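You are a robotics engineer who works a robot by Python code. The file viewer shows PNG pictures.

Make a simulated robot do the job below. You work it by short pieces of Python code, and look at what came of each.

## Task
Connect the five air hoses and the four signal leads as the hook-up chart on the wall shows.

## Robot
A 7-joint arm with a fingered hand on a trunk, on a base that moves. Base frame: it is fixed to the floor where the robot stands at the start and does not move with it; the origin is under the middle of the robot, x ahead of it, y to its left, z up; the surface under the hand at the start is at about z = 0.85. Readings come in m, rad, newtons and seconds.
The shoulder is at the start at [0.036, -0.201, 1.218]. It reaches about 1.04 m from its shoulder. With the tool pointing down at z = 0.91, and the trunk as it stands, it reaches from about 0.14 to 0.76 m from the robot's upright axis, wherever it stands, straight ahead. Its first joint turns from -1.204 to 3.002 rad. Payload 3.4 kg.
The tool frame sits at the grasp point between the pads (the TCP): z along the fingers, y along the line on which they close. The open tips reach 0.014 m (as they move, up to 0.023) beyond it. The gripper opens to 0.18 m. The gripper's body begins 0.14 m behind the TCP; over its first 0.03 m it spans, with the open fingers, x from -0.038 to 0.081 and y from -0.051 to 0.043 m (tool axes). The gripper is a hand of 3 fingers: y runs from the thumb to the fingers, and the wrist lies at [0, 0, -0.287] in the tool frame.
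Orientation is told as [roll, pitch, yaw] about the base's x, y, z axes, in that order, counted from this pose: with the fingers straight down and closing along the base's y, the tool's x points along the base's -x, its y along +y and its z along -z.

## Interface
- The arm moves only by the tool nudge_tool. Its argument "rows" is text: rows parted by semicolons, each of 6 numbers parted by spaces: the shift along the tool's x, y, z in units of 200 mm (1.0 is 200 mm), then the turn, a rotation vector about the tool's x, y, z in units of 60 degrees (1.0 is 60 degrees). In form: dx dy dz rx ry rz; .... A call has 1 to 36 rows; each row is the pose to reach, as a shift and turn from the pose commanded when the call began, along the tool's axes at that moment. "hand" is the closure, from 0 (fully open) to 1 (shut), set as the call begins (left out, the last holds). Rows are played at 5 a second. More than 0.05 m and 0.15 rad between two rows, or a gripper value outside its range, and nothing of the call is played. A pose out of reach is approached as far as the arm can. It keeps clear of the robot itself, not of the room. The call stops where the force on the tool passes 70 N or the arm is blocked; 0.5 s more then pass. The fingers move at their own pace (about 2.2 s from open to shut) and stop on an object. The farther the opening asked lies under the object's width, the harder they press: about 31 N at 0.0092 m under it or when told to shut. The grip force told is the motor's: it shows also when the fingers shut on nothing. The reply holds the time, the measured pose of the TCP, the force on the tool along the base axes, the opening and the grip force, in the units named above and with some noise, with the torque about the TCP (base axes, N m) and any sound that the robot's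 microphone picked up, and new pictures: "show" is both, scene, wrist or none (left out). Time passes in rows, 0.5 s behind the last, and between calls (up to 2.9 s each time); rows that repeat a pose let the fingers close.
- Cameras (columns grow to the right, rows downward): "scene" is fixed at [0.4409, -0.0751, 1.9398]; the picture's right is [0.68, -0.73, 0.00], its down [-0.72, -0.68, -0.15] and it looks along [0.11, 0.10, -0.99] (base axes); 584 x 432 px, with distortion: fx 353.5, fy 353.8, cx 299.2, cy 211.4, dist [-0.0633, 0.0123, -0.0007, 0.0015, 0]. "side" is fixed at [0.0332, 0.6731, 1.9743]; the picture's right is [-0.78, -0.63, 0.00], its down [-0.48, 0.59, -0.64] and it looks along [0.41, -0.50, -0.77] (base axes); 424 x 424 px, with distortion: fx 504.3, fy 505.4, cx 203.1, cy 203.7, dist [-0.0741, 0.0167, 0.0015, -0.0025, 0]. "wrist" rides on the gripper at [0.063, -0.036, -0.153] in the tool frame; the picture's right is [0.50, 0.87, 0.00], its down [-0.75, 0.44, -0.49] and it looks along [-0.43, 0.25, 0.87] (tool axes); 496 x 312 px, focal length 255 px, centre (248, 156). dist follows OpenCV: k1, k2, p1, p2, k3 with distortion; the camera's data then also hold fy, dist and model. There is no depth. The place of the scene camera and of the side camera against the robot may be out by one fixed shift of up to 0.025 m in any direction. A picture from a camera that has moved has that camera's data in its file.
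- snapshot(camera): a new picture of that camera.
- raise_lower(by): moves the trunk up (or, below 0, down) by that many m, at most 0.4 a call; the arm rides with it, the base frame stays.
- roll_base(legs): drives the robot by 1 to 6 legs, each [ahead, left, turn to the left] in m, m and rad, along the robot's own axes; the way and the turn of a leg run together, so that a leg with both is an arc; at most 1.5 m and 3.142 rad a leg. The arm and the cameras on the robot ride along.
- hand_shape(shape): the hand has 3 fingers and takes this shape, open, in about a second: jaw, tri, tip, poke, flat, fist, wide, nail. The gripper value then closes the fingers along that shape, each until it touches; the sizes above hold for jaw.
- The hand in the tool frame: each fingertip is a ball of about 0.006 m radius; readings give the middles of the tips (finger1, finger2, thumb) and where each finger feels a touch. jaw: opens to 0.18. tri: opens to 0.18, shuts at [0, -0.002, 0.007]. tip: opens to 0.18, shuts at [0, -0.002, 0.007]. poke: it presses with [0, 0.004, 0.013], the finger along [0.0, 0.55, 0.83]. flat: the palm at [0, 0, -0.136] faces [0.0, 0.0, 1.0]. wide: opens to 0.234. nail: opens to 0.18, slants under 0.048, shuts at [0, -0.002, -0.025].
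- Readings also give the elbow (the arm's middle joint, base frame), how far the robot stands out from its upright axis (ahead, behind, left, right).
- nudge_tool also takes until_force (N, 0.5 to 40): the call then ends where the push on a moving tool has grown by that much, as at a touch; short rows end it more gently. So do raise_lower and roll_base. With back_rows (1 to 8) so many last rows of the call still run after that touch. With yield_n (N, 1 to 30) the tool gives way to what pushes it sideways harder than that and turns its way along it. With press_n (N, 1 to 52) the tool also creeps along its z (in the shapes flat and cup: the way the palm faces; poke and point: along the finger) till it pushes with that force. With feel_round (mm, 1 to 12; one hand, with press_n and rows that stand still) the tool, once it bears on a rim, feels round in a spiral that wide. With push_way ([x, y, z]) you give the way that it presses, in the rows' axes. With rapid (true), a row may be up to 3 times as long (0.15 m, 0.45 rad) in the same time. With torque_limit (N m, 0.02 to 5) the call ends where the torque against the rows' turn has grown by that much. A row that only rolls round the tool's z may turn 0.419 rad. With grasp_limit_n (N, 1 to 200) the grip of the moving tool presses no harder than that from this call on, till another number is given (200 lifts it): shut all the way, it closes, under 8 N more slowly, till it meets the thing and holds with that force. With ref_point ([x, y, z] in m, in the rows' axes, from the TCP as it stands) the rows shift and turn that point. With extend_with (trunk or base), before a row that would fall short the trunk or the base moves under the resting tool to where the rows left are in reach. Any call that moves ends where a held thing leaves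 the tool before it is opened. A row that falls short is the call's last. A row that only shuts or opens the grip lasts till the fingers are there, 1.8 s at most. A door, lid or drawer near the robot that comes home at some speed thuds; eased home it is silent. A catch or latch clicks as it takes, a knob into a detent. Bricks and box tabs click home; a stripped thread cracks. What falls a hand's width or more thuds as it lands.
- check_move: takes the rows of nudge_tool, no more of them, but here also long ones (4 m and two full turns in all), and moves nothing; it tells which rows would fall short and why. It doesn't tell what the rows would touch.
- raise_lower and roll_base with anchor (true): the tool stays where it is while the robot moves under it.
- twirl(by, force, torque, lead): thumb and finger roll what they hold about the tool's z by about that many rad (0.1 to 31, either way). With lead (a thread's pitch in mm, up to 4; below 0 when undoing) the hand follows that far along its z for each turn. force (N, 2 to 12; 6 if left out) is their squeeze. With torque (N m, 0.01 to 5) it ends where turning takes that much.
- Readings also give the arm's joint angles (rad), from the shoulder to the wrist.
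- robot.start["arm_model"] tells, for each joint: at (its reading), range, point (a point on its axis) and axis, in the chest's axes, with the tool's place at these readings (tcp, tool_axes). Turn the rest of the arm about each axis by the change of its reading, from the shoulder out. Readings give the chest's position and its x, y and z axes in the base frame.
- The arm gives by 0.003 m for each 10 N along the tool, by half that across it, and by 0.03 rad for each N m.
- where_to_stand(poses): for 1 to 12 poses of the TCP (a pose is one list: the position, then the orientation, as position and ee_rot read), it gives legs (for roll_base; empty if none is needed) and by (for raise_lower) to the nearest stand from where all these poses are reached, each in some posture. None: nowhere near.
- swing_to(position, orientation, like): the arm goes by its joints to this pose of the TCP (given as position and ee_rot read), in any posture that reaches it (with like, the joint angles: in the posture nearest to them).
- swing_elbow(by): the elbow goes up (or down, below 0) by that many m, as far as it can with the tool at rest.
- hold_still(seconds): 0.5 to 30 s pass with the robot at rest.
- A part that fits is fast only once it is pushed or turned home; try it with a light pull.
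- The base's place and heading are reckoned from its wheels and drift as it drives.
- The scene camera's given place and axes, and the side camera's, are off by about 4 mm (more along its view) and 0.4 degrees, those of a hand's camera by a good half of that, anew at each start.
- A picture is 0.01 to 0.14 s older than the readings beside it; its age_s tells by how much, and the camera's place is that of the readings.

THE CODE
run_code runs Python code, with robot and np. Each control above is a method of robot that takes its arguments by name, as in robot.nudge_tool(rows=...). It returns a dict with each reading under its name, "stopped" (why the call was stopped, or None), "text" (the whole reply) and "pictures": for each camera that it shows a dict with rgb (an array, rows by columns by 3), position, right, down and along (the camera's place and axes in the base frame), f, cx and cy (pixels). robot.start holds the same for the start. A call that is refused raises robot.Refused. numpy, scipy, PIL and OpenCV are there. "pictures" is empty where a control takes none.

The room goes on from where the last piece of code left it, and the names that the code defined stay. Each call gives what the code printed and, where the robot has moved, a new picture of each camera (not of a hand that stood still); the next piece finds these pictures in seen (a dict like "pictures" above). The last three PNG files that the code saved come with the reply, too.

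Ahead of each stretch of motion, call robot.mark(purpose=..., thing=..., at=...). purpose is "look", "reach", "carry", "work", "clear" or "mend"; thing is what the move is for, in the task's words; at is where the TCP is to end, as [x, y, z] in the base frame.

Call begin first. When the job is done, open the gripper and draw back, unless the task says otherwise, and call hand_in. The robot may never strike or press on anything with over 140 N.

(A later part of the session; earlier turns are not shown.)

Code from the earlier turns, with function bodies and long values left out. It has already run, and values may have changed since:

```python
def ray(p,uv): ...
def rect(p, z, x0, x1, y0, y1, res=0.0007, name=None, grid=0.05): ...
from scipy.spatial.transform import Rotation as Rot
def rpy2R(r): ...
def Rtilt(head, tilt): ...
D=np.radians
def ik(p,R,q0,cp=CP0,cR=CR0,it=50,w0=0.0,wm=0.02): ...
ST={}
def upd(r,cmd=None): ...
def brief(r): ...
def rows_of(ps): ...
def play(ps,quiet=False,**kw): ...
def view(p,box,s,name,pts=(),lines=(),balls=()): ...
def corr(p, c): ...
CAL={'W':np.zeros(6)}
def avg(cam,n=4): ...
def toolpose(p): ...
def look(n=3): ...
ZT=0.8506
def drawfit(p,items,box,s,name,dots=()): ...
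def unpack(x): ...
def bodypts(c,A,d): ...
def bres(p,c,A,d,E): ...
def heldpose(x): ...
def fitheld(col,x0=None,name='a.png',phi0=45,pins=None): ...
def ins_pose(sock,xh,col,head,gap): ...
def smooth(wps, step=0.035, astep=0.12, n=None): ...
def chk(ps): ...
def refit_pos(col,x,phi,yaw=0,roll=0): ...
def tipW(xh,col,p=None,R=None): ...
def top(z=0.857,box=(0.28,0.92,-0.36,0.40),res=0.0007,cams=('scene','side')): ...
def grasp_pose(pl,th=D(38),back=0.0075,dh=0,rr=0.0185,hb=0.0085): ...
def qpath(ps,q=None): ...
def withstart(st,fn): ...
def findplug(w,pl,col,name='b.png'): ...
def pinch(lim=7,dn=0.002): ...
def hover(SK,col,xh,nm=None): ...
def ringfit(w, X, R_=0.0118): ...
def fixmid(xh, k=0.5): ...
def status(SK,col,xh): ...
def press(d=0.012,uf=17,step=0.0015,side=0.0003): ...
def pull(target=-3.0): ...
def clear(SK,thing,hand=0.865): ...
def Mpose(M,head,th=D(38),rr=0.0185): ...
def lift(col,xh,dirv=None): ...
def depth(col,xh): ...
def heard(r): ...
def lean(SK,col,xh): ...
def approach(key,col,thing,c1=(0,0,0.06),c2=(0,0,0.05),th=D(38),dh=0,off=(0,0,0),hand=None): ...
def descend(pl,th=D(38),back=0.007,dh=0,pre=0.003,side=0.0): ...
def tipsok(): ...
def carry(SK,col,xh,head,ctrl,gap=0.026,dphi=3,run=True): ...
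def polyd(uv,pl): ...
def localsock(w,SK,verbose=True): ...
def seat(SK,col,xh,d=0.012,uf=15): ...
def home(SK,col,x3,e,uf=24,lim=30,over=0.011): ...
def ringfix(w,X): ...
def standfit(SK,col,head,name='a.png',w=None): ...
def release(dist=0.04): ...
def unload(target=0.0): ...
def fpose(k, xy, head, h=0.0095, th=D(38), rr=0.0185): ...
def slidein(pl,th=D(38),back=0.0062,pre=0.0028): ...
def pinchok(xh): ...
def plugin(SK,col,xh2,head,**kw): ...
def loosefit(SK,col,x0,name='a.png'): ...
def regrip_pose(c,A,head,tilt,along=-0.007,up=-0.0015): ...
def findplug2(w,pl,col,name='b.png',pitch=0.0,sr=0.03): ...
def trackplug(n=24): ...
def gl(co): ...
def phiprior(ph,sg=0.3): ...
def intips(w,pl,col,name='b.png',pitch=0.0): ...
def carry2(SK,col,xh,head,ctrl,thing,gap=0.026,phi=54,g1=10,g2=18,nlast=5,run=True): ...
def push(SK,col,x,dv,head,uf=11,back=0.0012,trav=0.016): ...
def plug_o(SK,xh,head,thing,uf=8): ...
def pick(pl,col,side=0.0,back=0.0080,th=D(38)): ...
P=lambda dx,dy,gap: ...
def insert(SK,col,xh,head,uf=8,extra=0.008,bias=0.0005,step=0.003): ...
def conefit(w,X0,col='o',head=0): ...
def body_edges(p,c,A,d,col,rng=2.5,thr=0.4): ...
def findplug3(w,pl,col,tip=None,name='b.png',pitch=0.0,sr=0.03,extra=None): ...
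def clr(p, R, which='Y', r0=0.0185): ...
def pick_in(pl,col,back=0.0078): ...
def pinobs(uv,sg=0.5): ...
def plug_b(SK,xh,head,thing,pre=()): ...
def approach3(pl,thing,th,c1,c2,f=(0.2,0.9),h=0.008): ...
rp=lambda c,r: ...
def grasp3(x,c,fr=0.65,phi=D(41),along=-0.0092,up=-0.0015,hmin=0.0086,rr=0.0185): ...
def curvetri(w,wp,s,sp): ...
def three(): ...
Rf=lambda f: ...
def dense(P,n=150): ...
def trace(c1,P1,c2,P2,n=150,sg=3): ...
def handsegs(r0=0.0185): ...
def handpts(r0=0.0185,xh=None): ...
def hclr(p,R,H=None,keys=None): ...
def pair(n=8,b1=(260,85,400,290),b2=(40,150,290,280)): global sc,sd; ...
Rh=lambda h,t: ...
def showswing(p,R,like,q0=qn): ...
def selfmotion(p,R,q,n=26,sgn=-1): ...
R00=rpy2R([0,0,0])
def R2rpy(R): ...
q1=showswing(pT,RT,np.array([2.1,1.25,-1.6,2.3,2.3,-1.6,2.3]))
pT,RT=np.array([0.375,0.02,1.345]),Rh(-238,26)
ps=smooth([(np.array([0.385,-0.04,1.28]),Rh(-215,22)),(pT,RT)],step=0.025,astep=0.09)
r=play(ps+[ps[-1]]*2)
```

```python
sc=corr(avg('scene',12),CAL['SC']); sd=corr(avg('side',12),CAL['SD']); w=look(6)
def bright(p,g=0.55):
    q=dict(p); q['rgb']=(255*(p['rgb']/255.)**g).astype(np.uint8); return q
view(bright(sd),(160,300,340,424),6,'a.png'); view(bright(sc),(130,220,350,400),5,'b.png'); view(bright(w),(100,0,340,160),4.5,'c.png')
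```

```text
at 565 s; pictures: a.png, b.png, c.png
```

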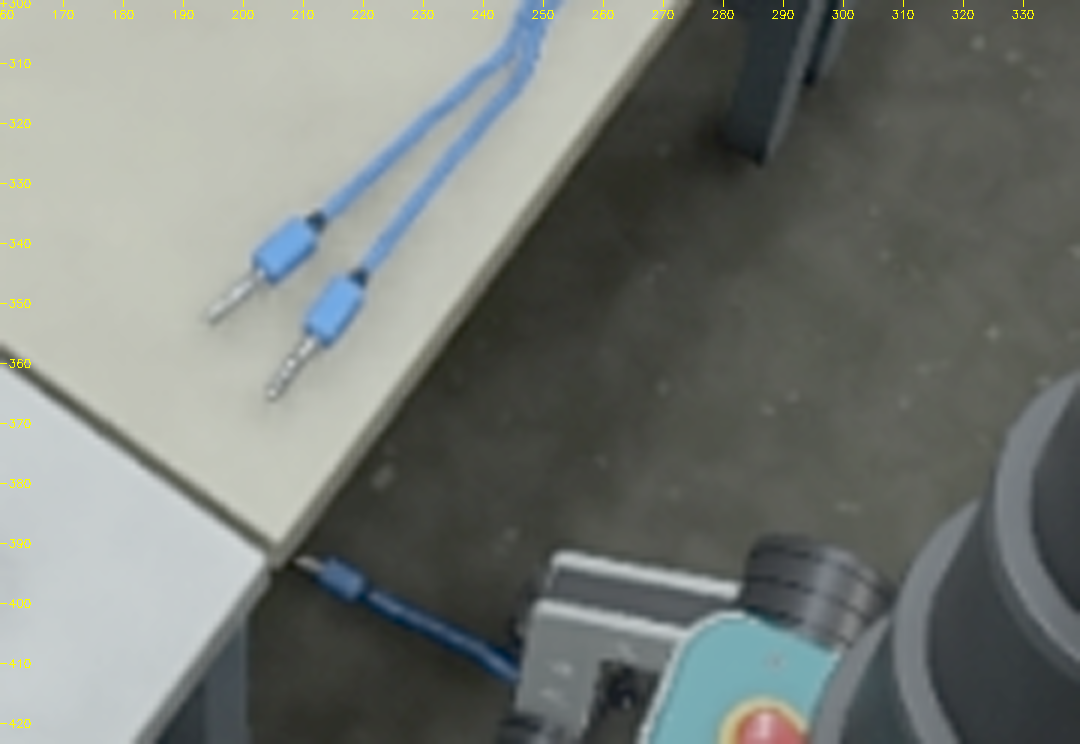

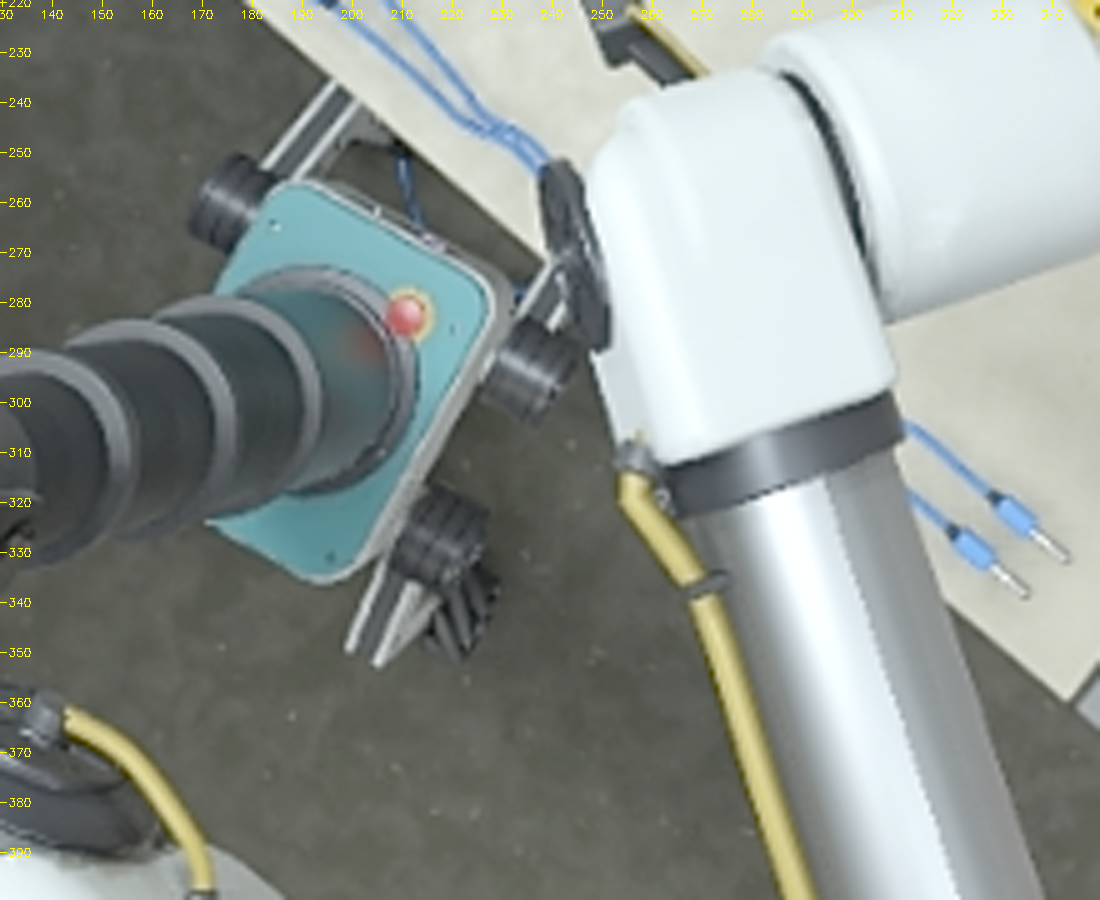

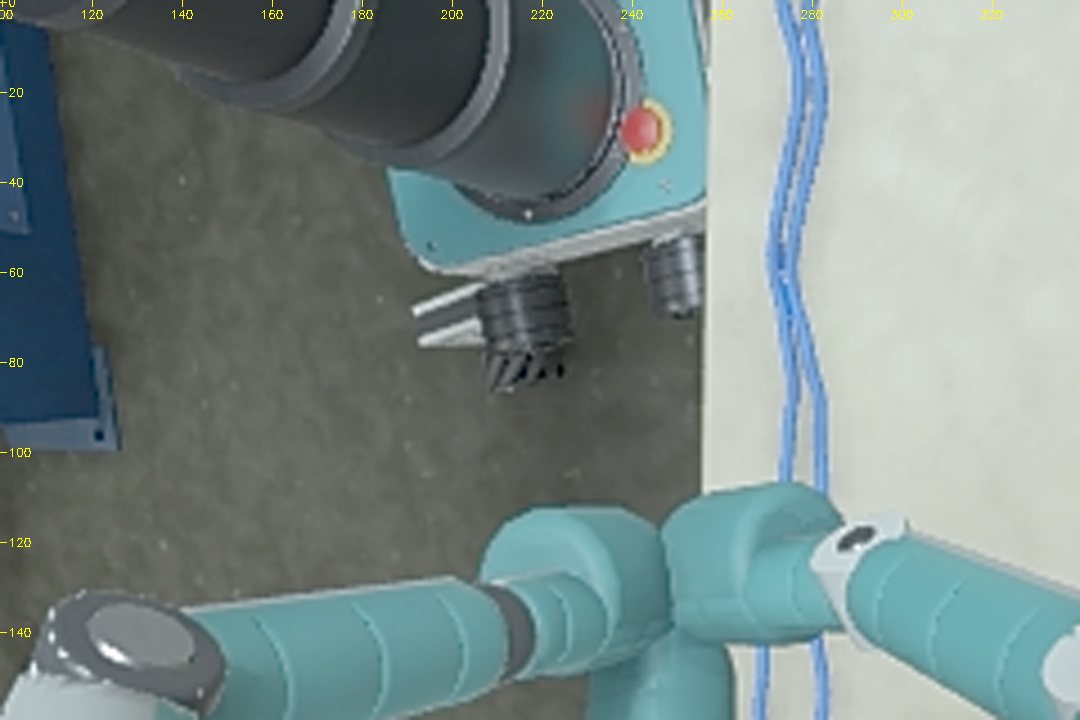

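```python
sc=corr(avg('scene',30),CAL['SC']); sd=corr(avg('side',30),CAL['SD'])
def onz(p,uv,z): d=ray(p,np.array(uv,float)); return p['position']+d*(z-p['position'][2])/d[2]
for z in (0.007,0.1,0.2,0.3,0.4):
    print(z,'side',[onz(sd,u,z)[:2].round(3).tolist() for u in ((210,393.5),(216,396),(246,412))],'scene',[onz(sc,u,z)[:2].round(3).tolist() for u in ((210,250),(214,265),(233,278))])
view(bright(sd,0.5),(195,375,315,424),10,'a.png'); view(bright(sc,0.5),(160,225,260,305),12,'b.png')
print(robot.start['text'] if 'text' in robot.start else list(robot.start))
```

```text
0.007 side [[0.454, 0.106], [0.43, 0.099], [0.302, 0.075]] scene [[0.175, 0.329], [0.132, 0.256], [0.152, 0.131]]
0.1 side [[0.434, 0.132], [0.411, 0.125], [0.29, 0.102]] scene [[0.188, 0.309], [0.147, 0.239], [0.166, 0.12]]
0.2 side [[0.413, 0.16], [0.391, 0.153], [0.276, 0.132]] scene [[0.202, 0.287], [0.163, 0.221], [0.181, 0.108]]
0.3 side [[0.392, 0.188], [0.372, 0.182], [0.263, 0.161]] scene [[0.216, 0.265], [0.179, 0.203], [0.196, 0.097]]
0.4 side [[0.371, 0.216], [0.352, 0.21], [0.25, 0.191]] scene [[0.23, 0.243], [0.195, 0.185], [0.212, 0.085]]
time: 0.0
position: [0.3806, -0.3618, 1.131]
ee_rot: [0.001, 0.002, 0.0]
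force: [-0.2, -0.3, -0.9]
torque: [0.04, -0.03, -0.02]
width: 0.18
gripper_force: 0.1
shape: jaw
fingertips: [[0.0829, 0.0482, 0.0065], [-0.083, 0.0472, 0.0072], [0.0002, -0.0958, 0.007]]
joint angles: [0.049, 2.087, 0.194, 1.937, -1.028, 1.548, 1.984]
elbow: [0.0674, -0.5317, 1.4155]
trunk travel left (down, up): [-0.325, 0.217]
robot x, y, heading: [-0.0019, -0.0023, 0.003]
stands out: [0.473, 0.256, 0.237, 0.624]
chest position: [0.017, -0.0067, 1.2188]
chest axes: [[0.9985, 0.0003, -0.054], [0.0, 1.0, 0.0055], [0.054, -0.0055, 0.9985]]
at 565 s; pictures: a.png, b.png
```

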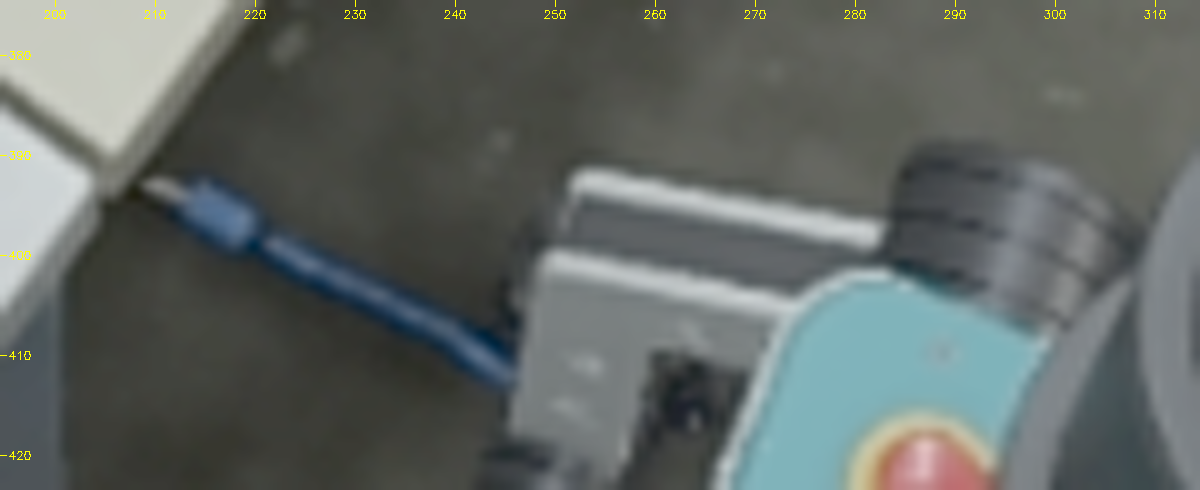

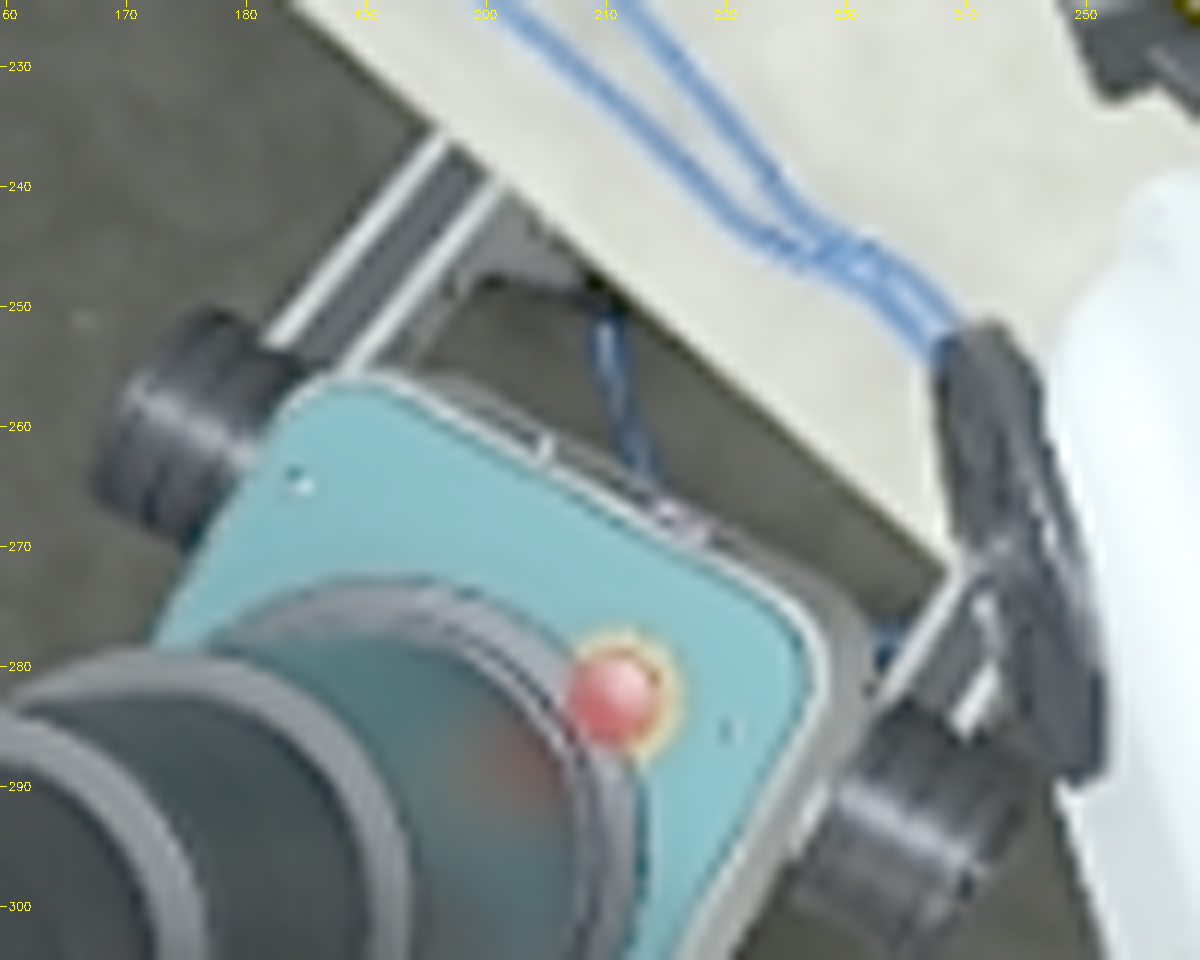

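```python
w=look(8)
rect(bright(sc,0.6),0.0,-1.2,0.6,-1.0,1.4,res=0.002,name='a.png')
rect(bright(w,0.6),0.0,-1.2,0.6,-1.0,1.4,res=0.002,name='b.png')
view(bright(sc,0.7),(0,0,584,432),2,'c.png')
```

```text
at 565 s; pictures: a.png, b.png, c.png
```

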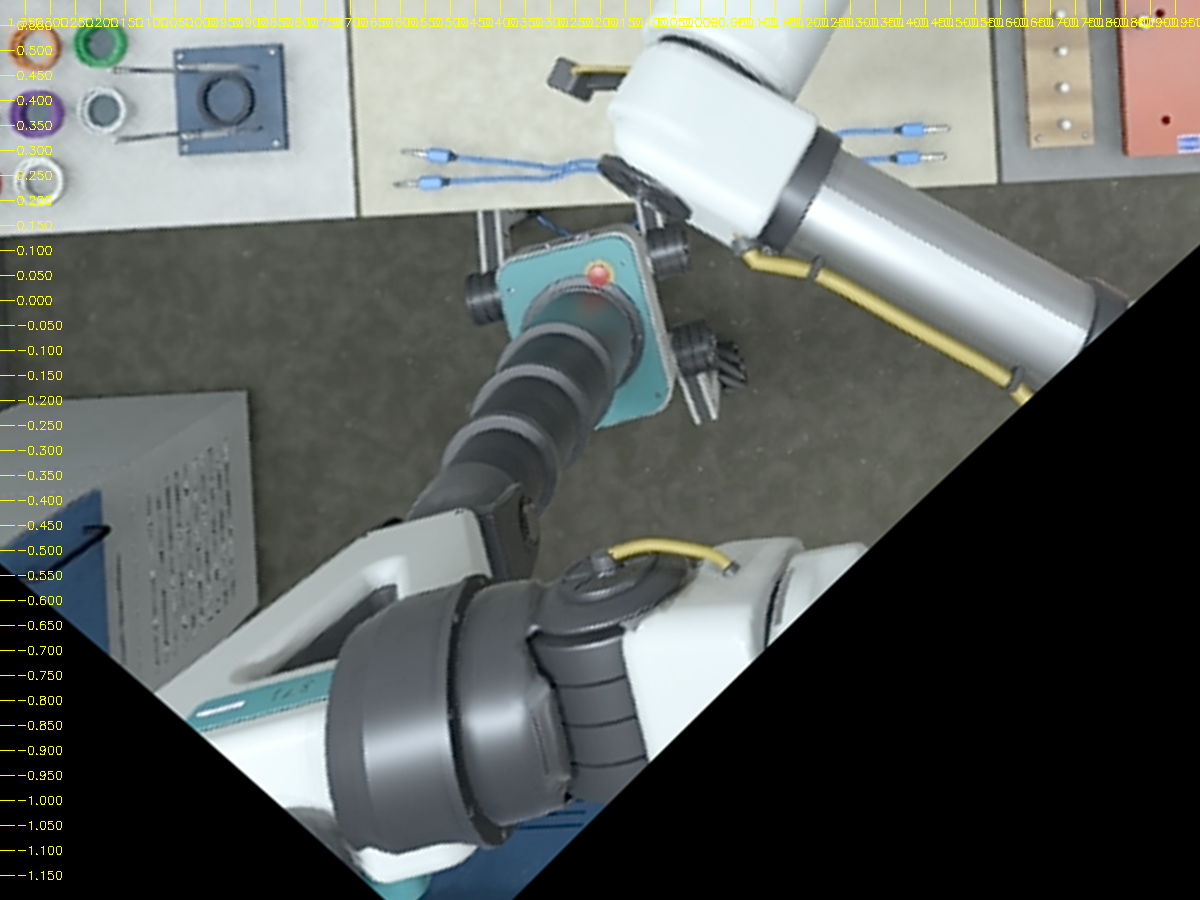

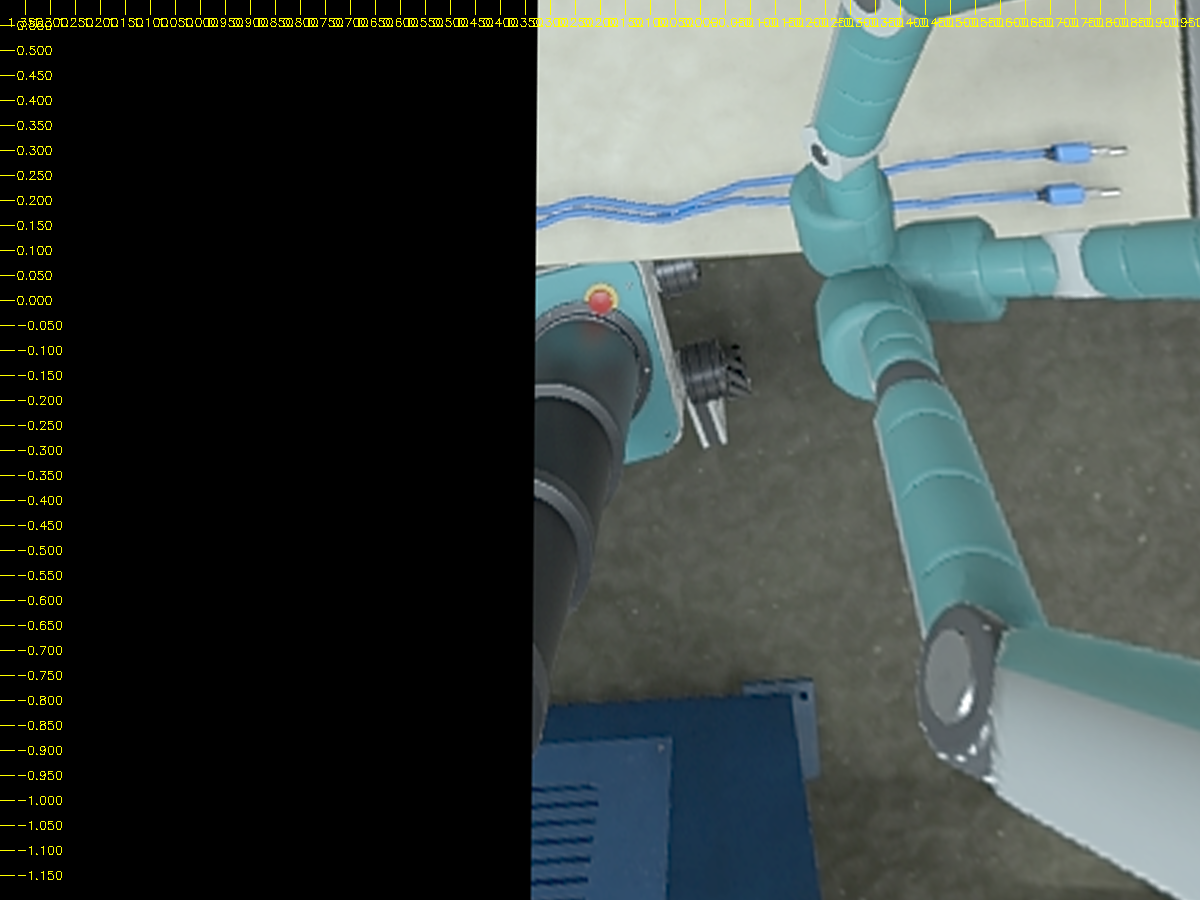

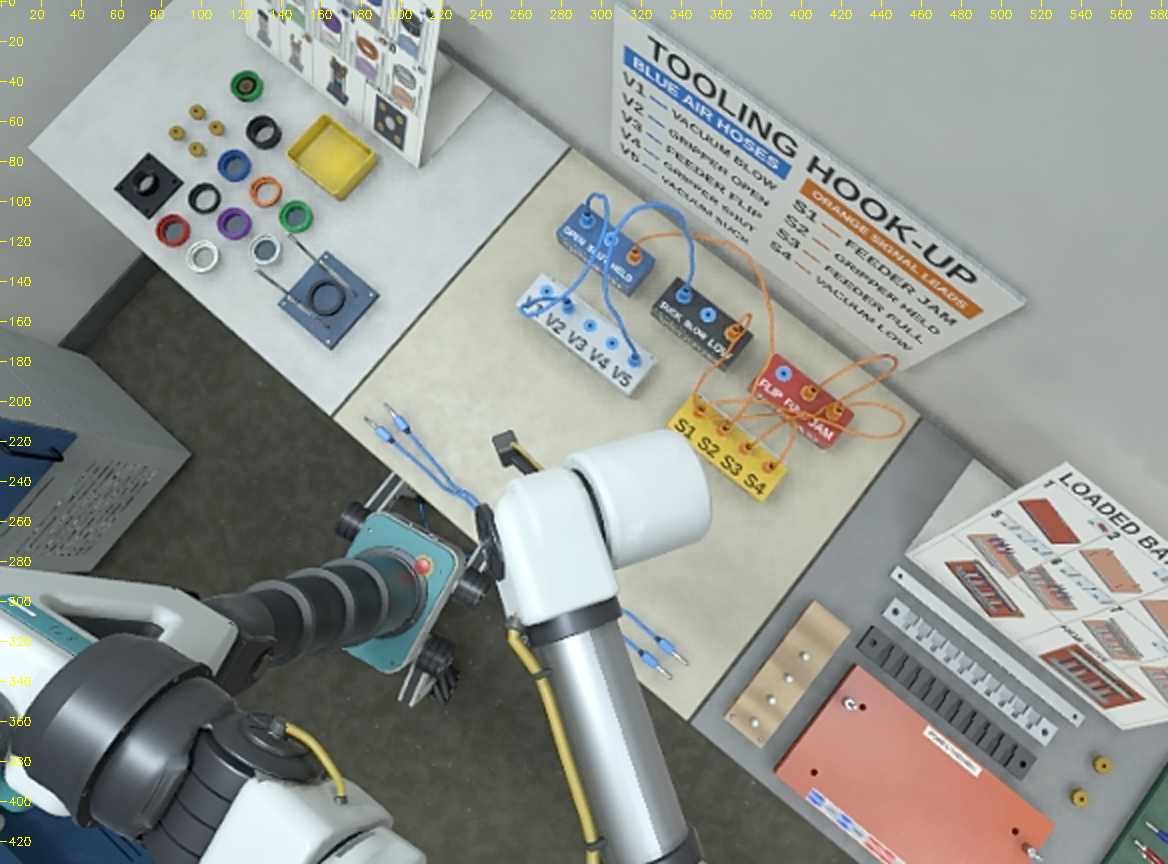

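```python
robot.mark(purpose='mend',thing='air hose V4-GRIPPER SHUT, fallen to the floor: back off to reach it',at=[0.05,-0.134,1.22])
r=robot.roll_base(legs=[[-0.36,0,0]]); upd(r); print(r['text'])
sc=corr(avg('scene',16),CAL['SC']); sd=corr(avg('side',16),CAL['SD']); w=look(6)
view(bright(sd,0.5),(180,330,380,424),6,'a.png'); view(bright(sc,0.6),(120,190,300,350),6,'b.png'); view(bright(w,0.6),(0,0,496,312),2.4,'c.png')
```

```text
time: 567.6
position: [0.046, -0.1313, 1.2225]
ee_rot: [-0.346, 0.031, -2.058]
force: [-1.0, -0.2, 0.0]
torque: [0.02, -0.01, -0.01]
width: 0.0
gripper_force: 10.5
shape: jaw
fingertips: [[0.0052, 0.004, 0.0077], [-0.0052, 0.0036, 0.0075], [-0.0001, -0.0011, 0.0073]]
joint angles: [-0.044, 1.936, 0.321, 2.328, 2.363, -1.489, 1.534]
elbow: [-0.1212, -0.446, 1.522]
trunk travel left (down, up): [-0.486, 0.057]
robot x, y, heading: [-0.325, 0.0764, 0.263]
stands out: [0.427, 0.281, 0.263, 0.649]
chest position: [-0.3212, 0.0712, 1.3792]
chest axes: [[0.965, 0.2622, -0.0028], [-0.2622, 0.965, 0.0054], [0.0041, -0.0045, 1.0]]
stops so far: 1, the hardest at 72 N
at 568 s; pictures: scene, wrist, side, a.png, b.png, c.png
```

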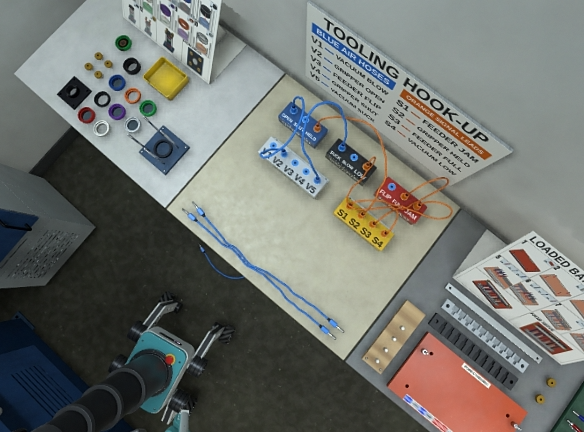

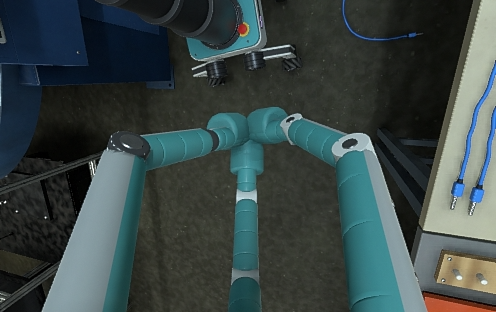

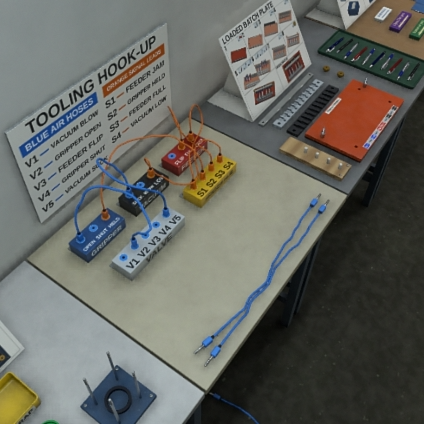

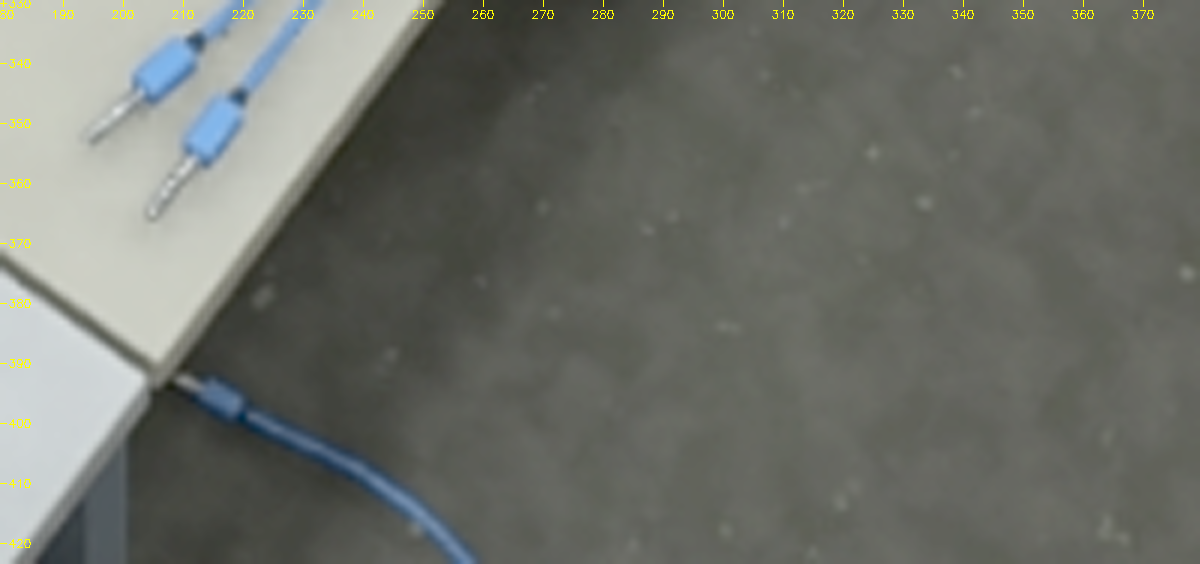

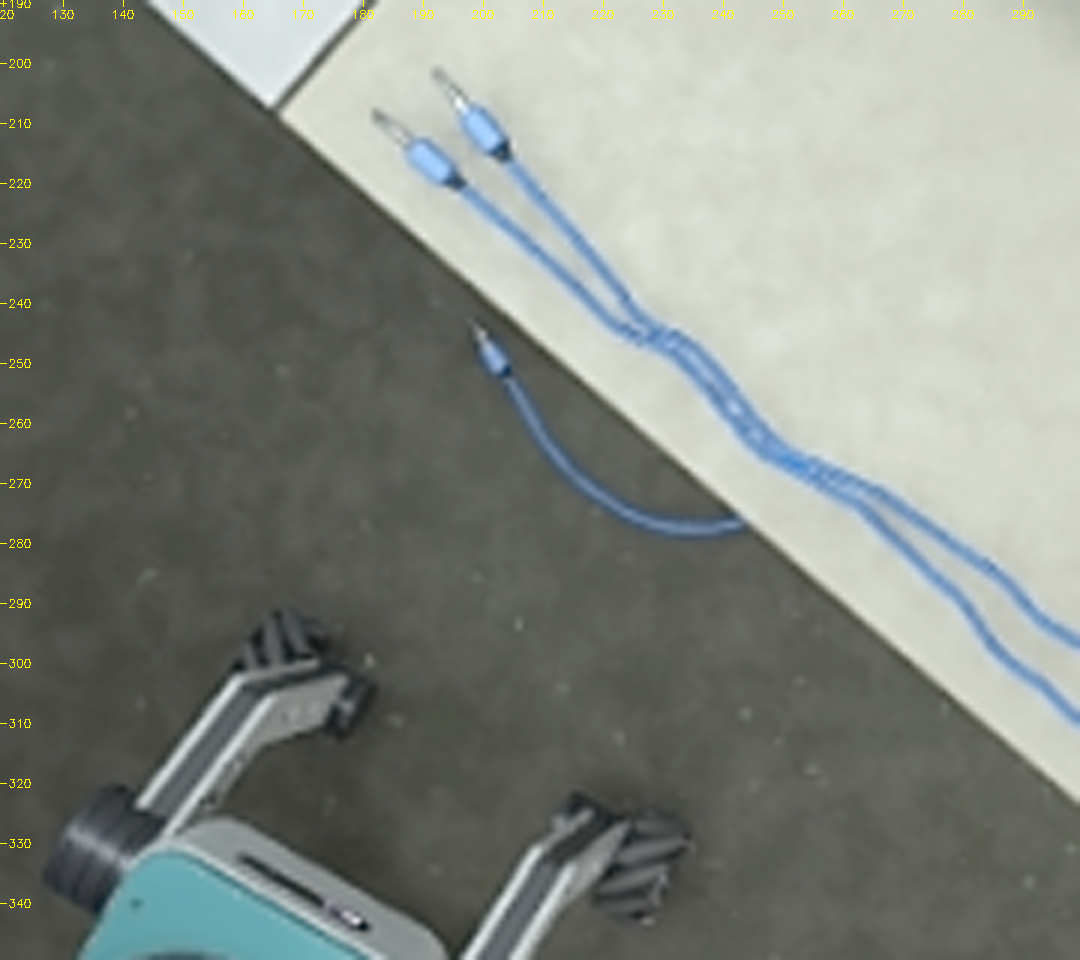

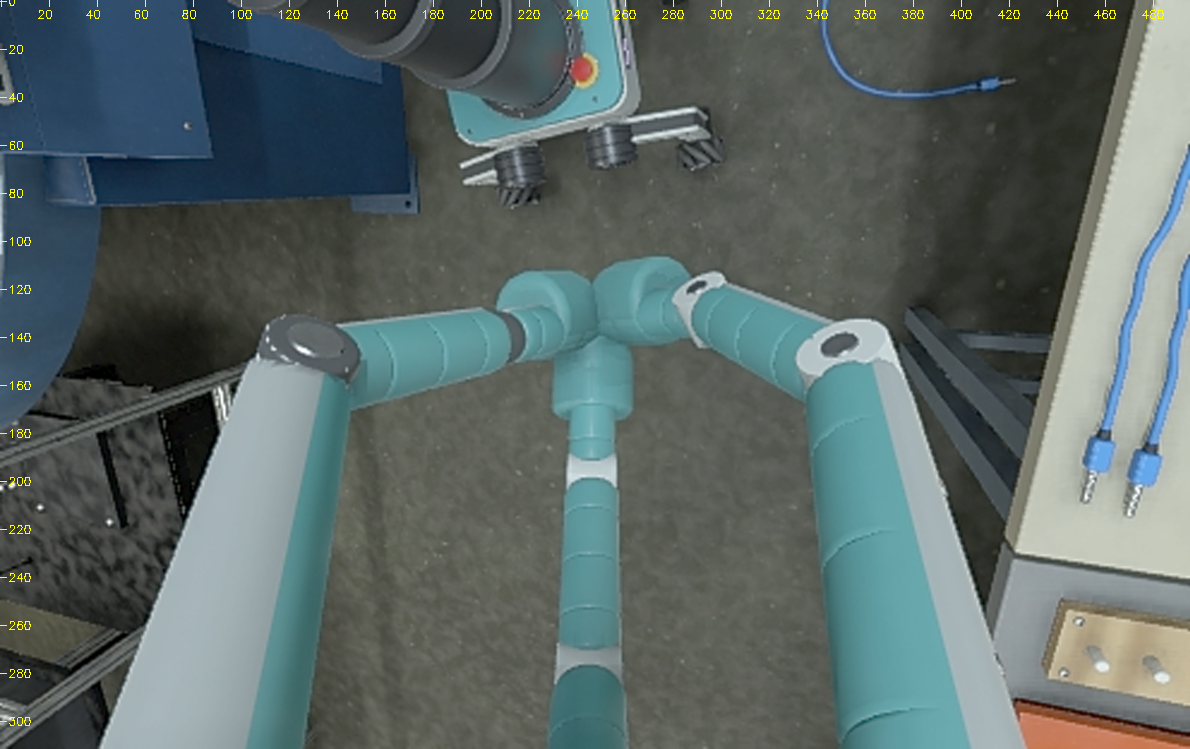

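```python
A_=onz(sc,(202,249),0.007); B_=onz(sc,(198.5,243),0.005); C_=onz(sc,(206,255.5),0.003); print(A_,np.degrees(np.arctan2(*(B_-C_)[1::-1])))
FH=np.array([onz(sc,u,0.003) for u in ((204,252),(210,263),(217,271),(225,276),(234,278),(243,277))]+[onz(sd,u,0.003) for u in ((258,423),(249,414),(238,407),(221,398.5),(216,396))]); print(FH[:,:2].round(3).tolist())
ZT_B=ZT; ZT=0.0
plF=np.array([A_[0],A_[1],np.arctan2(*(B_-C_)[1::-1])]); gp,gR=grasp_pose(plF,D(38),0.008); ZT=ZT_B
print(gp,gp-gR[:,2]*0.287)
print(robot.where_to_stand(poses=[np.r_[gp,R2rpy(gR)].tolist(),np.r_[gp+[0,0,0.15],R2rpy(gR)].tolist()])['text'])
def chest_at(b,z):
    c,s=np.cos(b[2]),np.sin(b[2]); Rb=np.array([[c,-s,0],[s,c,0],[0,0,1.]]); return np.array([b[0],b[1],z])+Rb@np.array([0.003,-0.005,0]),Rb
res=[]
for hd in (15,35,55,75,90):
  for bx in (-0.38,-0.32,-0.26):
    for by in (-0.05,0.08,0.2,0.33,0.45):
        b=np.array([bx,by,D(hd)]); cp,cR=chest_at(b,0.90); wr=cR.T@(gp-gR[:,2]*0.287-cp); tl=cR.T@(gp-cp)
        if np.hypot(wr[0]-0.018,wr[1]+0.194)>0.40: continue
        cw=max(abs(wr[0])-0.27,abs(wr[1])-0.25); ct=max(abs(tl[0])-0.27,abs(tl[1])-0.25); hl=(FH-cp)@cR; ch=np.maximum(np.abs(hl[:,0])-0.27,np.abs(hl[:,1])-0.25).min()
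        if cw<0.06 or ch<0.03: continue
        for q0 in ([0.4,0.3,-1.5,1.0,1.5,-0.9,2.0],[0.4,0.3,-1.5,1.0,-1.5,0.9,-1.0],[0.2,0.4,0,1.0,0,0.6,1.0],[0.2,0.4,0,1.0,0,-0.6,2.0]):
            q,e,m,el=ik(gp,gR,q0,cp,cR,it=60)
            if e<0.001: res.append((round(m,2),hd,bx,by,round(cw,2),round(ct,2),round(ch,2),q.round(2).tolist(),el.round(2).tolist()))
for x in sorted(res,reverse=True)[:30]: print(x)
```

```text
[0.14850427 0.36590736 0.007     ] 75.16846647084982
[[0.144, 0.347], [0.124, 0.281], [0.119, 0.222], [0.129, 0.171], [0.155, 0.127], [0.192, 0.095], [0.243, 0.078], [0.289, 0.072], [0.338, 0.078], [0.409, 0.093], [0.43, 0.098]]
[0.14638584 0.35868859 0.01971094] [0.10115588 0.18788075 0.24587003]
legs: None
by: None
(np.float64(0.93), 35, -0.32, 0.33, np.float64(0.1), np.float64(0.13), np.float64(0.06), [0.1, 0.53, -0.83, 0.99, 1.71, -0.23, 1.83], [-0.04, 0.07, 0.56])
(np.float64(0.91), 15, -0.26, 0.45, np.float64(0.09), np.float64(0.1), np.float64(0.05), [0.13, 0.5, -0.84, 0.95, 1.75, -0.46, 1.53], [-0.08, 0.12, 0.56])
(np.float64(0.87), 90, -0.38, 0.08, np.float64(0.23), np.float64(0.27), np.float64(0.24), [-0.24, 0.6, -0.36, 0.95, 1.99, 0.06, 2.04], [0.03, 0.05, 0.58])
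(np.float64(0.87), 35, -0.32, 0.45, np.float64(0.2), np.float64(0.09), np.float64(0.1), [-0.1, 0.51, -0.32, 0.91, 1.77, -0.54, 1.41], [-0.09, 0.15, 0.56])
(np.float64(0.84), 75, -0.32, 0.2, np.float64(0.15), np.float64(0.15), np.float64(0.15), [-0.26, 0.65, -0.61, 1.14, 2.03, 0.17, 1.96], [0.07, 0.06, 0.59])
(np.float64(0.84), 55, -0.38, 0.2, np.float64(0.15), np.float64(0.16), np.float64(0.11), [0.12, 0.54, -0.78, 0.88, 1.77, -0.11, 2.01], [-0.02, 0.05, 0.57])
(np.float64(0.81), 90, -0.26, 0.2, np.float64(0.11), np.float64(0.15), np.float64(0.12), [-0.24, 0.7, -1.21, 0.84, -1.45, -0.66, -0.17], [0.17, 0.16, 0.6])
(np.float64(0.81), 75, -0.26, 0.2, np.float64(0.1), np.float64(0.1), np.float64(0.09), [-0.05, 0.7, -1.27, 0.84, -1.59, -0.5, -0.24], [0.15, 0.1, 0.59])
(np.float64(0.78), 90, -0.26, 0.08, np.float64(0.11), np.float64(0.15), np.float64(0.12), [-0.08, 0.67, -1.15, 0.81, -1.38, -0.49, -0.3], [0.16, 0.09, 0.58])
(np.float64(0.77), 55, -0.26, 0.33, np.float64(0.12), np.float64(0.06), np.float64(0.07), [0.14, 0.73, -1.58, 0.81, -1.88, -0.51, -0.04], [0.13, 0.13, 0.6])
(np.float64(0.76), 75, -0.38, 0.08, np.float64(0.18), np.float64(0.18), np.float64(0.18), [0.12, 0.63, -0.89, 0.85, 2.11, 0.09, 2.07], [0.03, 0.05, 0.58])
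(np.float64(0.75), 75, -0.26, 0.33, np.float64(0.13), np.float64(0.13), np.float64(0.13), [-0.18, 0.73, -1.38, 0.79, -1.67, -0.71, -0.06], [0.15, 0.19, 0.6])
(np.float64(0.75), 35, -0.32, 0.45, np.float64(0.2), np.float64(0.09), np.float64(0.1), [-0.12, 0.34, 0.06, 0.91, 1.4, -0.73, 1.42], [-0.12, 0.18, 0.54])
(np.float64(0.74), 55, -0.26, 0.33, np.float64(0.12), np.float64(0.06), np.float64(0.07), [-0.41, 0.44, -0.29, 1.23, 1.39, -0.15, 2.0], [-0.02, 0.05, 0.57])
(np.float64(0.74), 55, -0.32, 0.45, np.float64(0.24), np.float64(0.18), np.float64(0.18), [-0.4, 0.34, 0.31, 0.97, 1.66, -0.66, 1.32], [-0.09, 0.18, 0.56])
(np.float64(0.73), 55, -0.38, 0.33, np.float64(0.22), np.float64(0.16), np.float64(0.16), [-0.17, 0.33, 0.2, 0.91, 1.42, -0.59, 1.58], [-0.11, 0.13, 0.54])
(np.float64(0.72), 35, -0.26, 0.45, np.float64(0.17), np.float64(0.05), np.float64(0.06), [-0.28, 0.32, 0.03, 1.09, 1.38, -0.65, 1.48], [-0.12, 0.16, 0.54])
(np.float64(0.71), 75, -0.26, 0.08, np.float64(0.07), np.float64(0.1), np.float64(0.06), [0.1, 0.6, -1.21, 0.75, -1.55, -0.33, -0.34], [0.14, 0.04, 0.57])
(np.float64(0.7), 75, -0.32, 0.2, np.float64(0.15), np.float64(0.15), np.float64(0.15), [0.04, 0.74, -1.36, 0.73, -1.77, -0.48, 0.05], [0.11, 0.13, 0.6])
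(np.float64(0.7), 55, -0.32, 0.45, np.float64(0.24), np.float64(0.18), np.float64(0.18), [-0.38, 0.3, 0.38, 0.97, 1.58, -0.7, 1.32], [-0.1, 0.19, 0.55])
(np.float64(0.7), 35, -0.32, 0.45, np.float64(0.2), np.float64(0.09), np.float64(0.1), [-0.11, 0.3, 0.16, 0.9, 1.32, -0.78, 1.4], [-0.13, 0.2, 0.53])
(np.float64(0.69), 90, -0.32, 0.2, np.float64(0.17), np.float64(0.21), np.float64(0.18), [-0.17, 0.75, -1.3, 0.73, -1.56, -0.64, 0.07], [0.12, 0.18, 0.6])
(np.float64(0.69), 75, -0.38, 0.33, np.float64(0.25), np.float64(0.25), np.float64(0.24), [-0.42, 0.29, 0.46, 0.94, 1.7, -0.56, 1.44], [-0.09, 0.15, 0.56])
(np.float64(0.68), 90, -0.26, 0.33, np.float64(0.11), np.float64(0.15), np.float64(0.12), [-0.36, 0.65, -1.31, 0.71, -1.53, -0.86, 0.01], [0.15, 0.24, 0.6])
(np.float64(0.68), 55, -0.38, 0.45, np.float64(0.29), np.float64(0.23), np.float64(0.23), [-0.22, 0.41, 0.36, 0.72, 1.67, -0.76, 1.23], [-0.1, 0.22, 0.56])
(np.float64(0.68), 55, -0.38, 0.45, np.float64(0.29), np.float64(0.23), np.float64(0.23), [-0.22, 0.4, 0.39, 0.72, 1.63, -0.77, 1.23], [-0.1, 0.22, 0.55])
(np.float64(0.67), 75, -0.38, 0.2, np.float64(0.21), np.float64(0.21), np.float64(0.21), [-0.27, 0.27, 0.28, 1.0, 1.34, -0.4, 1.87], [-0.09, 0.07, 0.54])
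(np.float64(0.67), 55, -0.32, 0.33, np.float64(0.17), np.float64(0.11), np.float64(0.12), [-0.31, 0.27, 0.14, 1.1, 1.34, -0.5, 1.7], [-0.1, 0.1, 0.54])
(np.float64(0.66), 90, -0.32, 0.08, np.float64(0.17), np.float64(0.21), np.float64(0.18), [-0.02, 0.72, -1.22, 0.69, -1.6, -0.45, 0.02], [0.11, 0.11, 0.59])
(np.float64(0.66), 90, -0.38, 0.2, np.float64(0.23), np.float64(0.27), np.float64(0.24), [-0.45, 0.26, 0.43, 1.01, 1.66, -0.35, 1.7], [-0.07, 0.09, 0.56])
at 568 s; pictures: scene, wrist, side
```

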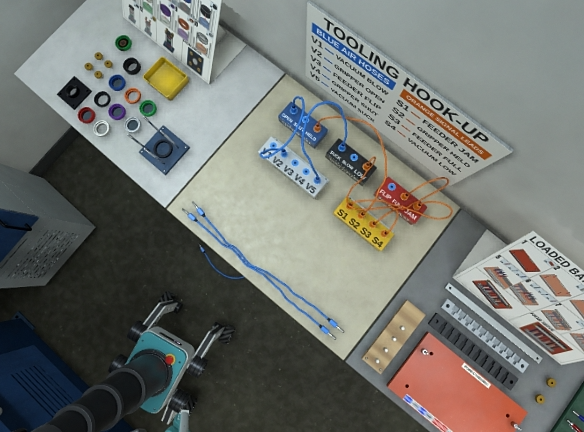

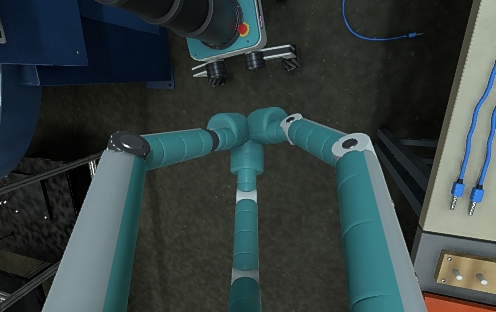

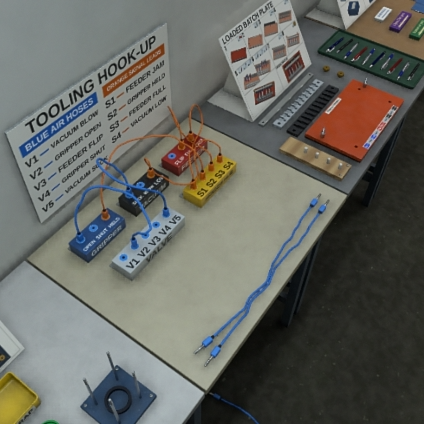

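```python
for z in (0.4,0.25,0.15,0.08,0.02):
    for nm,R in (('tilt',gR),('vert',Rtilt(plF[2],0)),('t20',Rtilt(plF[2],D(20)))):
        o=robot.where_to_stand(poses=[np.r_[gp[:2],z,R2rpy(R)].tolist()]); print(z,nm,o['text'].replace('\n',' | '))
```

```text
0.4 tilt legs: [] | by: -0.3
0.4 vert legs: [] | by: -0.4
0.4 t20 legs: [] | by: -0.4
0.25 tilt legs: [] | by: -0.4
0.25 vert legs: [[0.075, 0.075, 0.0]] | by: -0.4
0.25 t20 legs: [[0.0, 0.075, 0.0]] | by: -0.4
0.15 tilt legs: [[0.225, 0.15, 0.0]] | by: -0.4
0.15 vert legs: [[0.225, 0.15, 0.0]] | by: -0.4
0.15 t20 legs: [[0.15, 0.15, 0.0]] | by: -0.4
0.08 tilt legs: [[0.225, 0.15, 0.0]] | by: -0.4
0.08 vert legs: [[0.3, 0.225, 0.0]] | by: -0.4
0.08 t20 legs: [[0.225, 0.225, 0.0]] | by: -0.4
0.02 tilt legs: None | by: None
0.02 vert legs: [[0.3, 0.225, 0.0]] | by: -0.4
0.02 t20 legs: [[0.225, 0.225, 0.0]] | by: -0.4
at 568 s; pictures: scene, wrist, side
```

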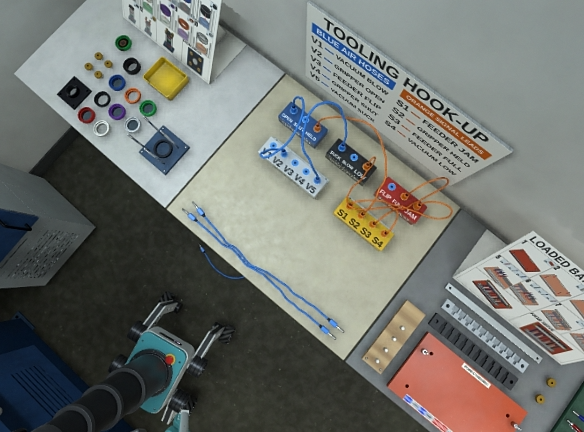

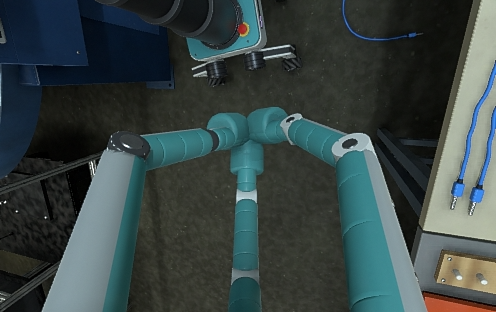

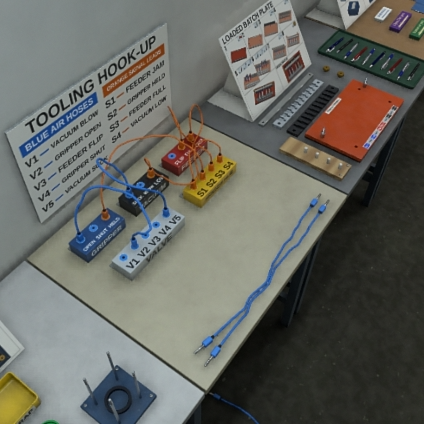

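```python
def leg_to(b):
    x,y,h=ST['r']['robot x, y, heading']; dh=b[2]-h; d=np.array([b[0]-x,b[1]-y]); hm=h+dh/2
    k=1 if abs(dh)<1e-4 else (dh/2)/np.sin(dh/2)
    return [float(k*(np.cos(hm)*d[0]+np.sin(hm)*d[1])),float(k*(-np.sin(hm)*d[0]+np.cos(hm)*d[1])),float(dh)]
BF=np.array([-0.28,0.44,D(18)]); lg=leg_to(BF); print(lg)
robot.mark(purpose='mend',thing='air hose V4-GRIPPER SHUT on the floor: reach its plug',at=gp.tolist())
r=robot.roll_base(legs=[lg]); upd(r); print(r['stopped'],r['position'],r['robot x, y, heading'],r['elbow'])
if not r['stopped'] and r['position'][0]<0.13:
    r=robot.raise_lower(by=-0.4); upd(r); print(r['text'])
```

```text
[0.14663244168638104, 0.33579482905311453, 0.0511592653589793]
None [0.1004, 0.2526, 1.2218] [-0.2821, 0.4403, 0.327] [-0.0513, -0.0722, 1.5255]
time: 576.4
position: [0.1128, 0.2546, 0.7979]
ee_rot: [-0.437, -0.049, -2.002]
force: [-0.6, 0.2, 0.8]
torque: [-0.01, 0.0, 0.0]
width: 0.0
gripper_force: 10.2
shape: jaw
fingertips: [[0.0052, 0.004, 0.0077], [-0.0052, 0.0036, 0.0075], [-0.0001, -0.0011, 0.0073]]
joint angles: [0.702, 2.164, -0.12, 2.519, 2.527, -1.358, 1.379]
elbow: [-0.0204, -0.0261, 1.1851]
trunk travel left (down, up): [-0.086, 0.457]
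robot x, y, heading: [-0.2818, 0.4399, 0.327]
stands out: [0.473, 0.287, 0.268, 0.615]
chest position: [-0.1647, 0.4713, 0.9806]
chest axes: [[0.8724, 0.2923, -0.3918], [-0.3155, 0.9489, 0.0053], [0.3733, 0.119, 0.9201]]
stops so far: 1, the hardest at 72 N
the hand was carried 0.013 m aside
at 576 s; pictures: scene, wrist, side
```

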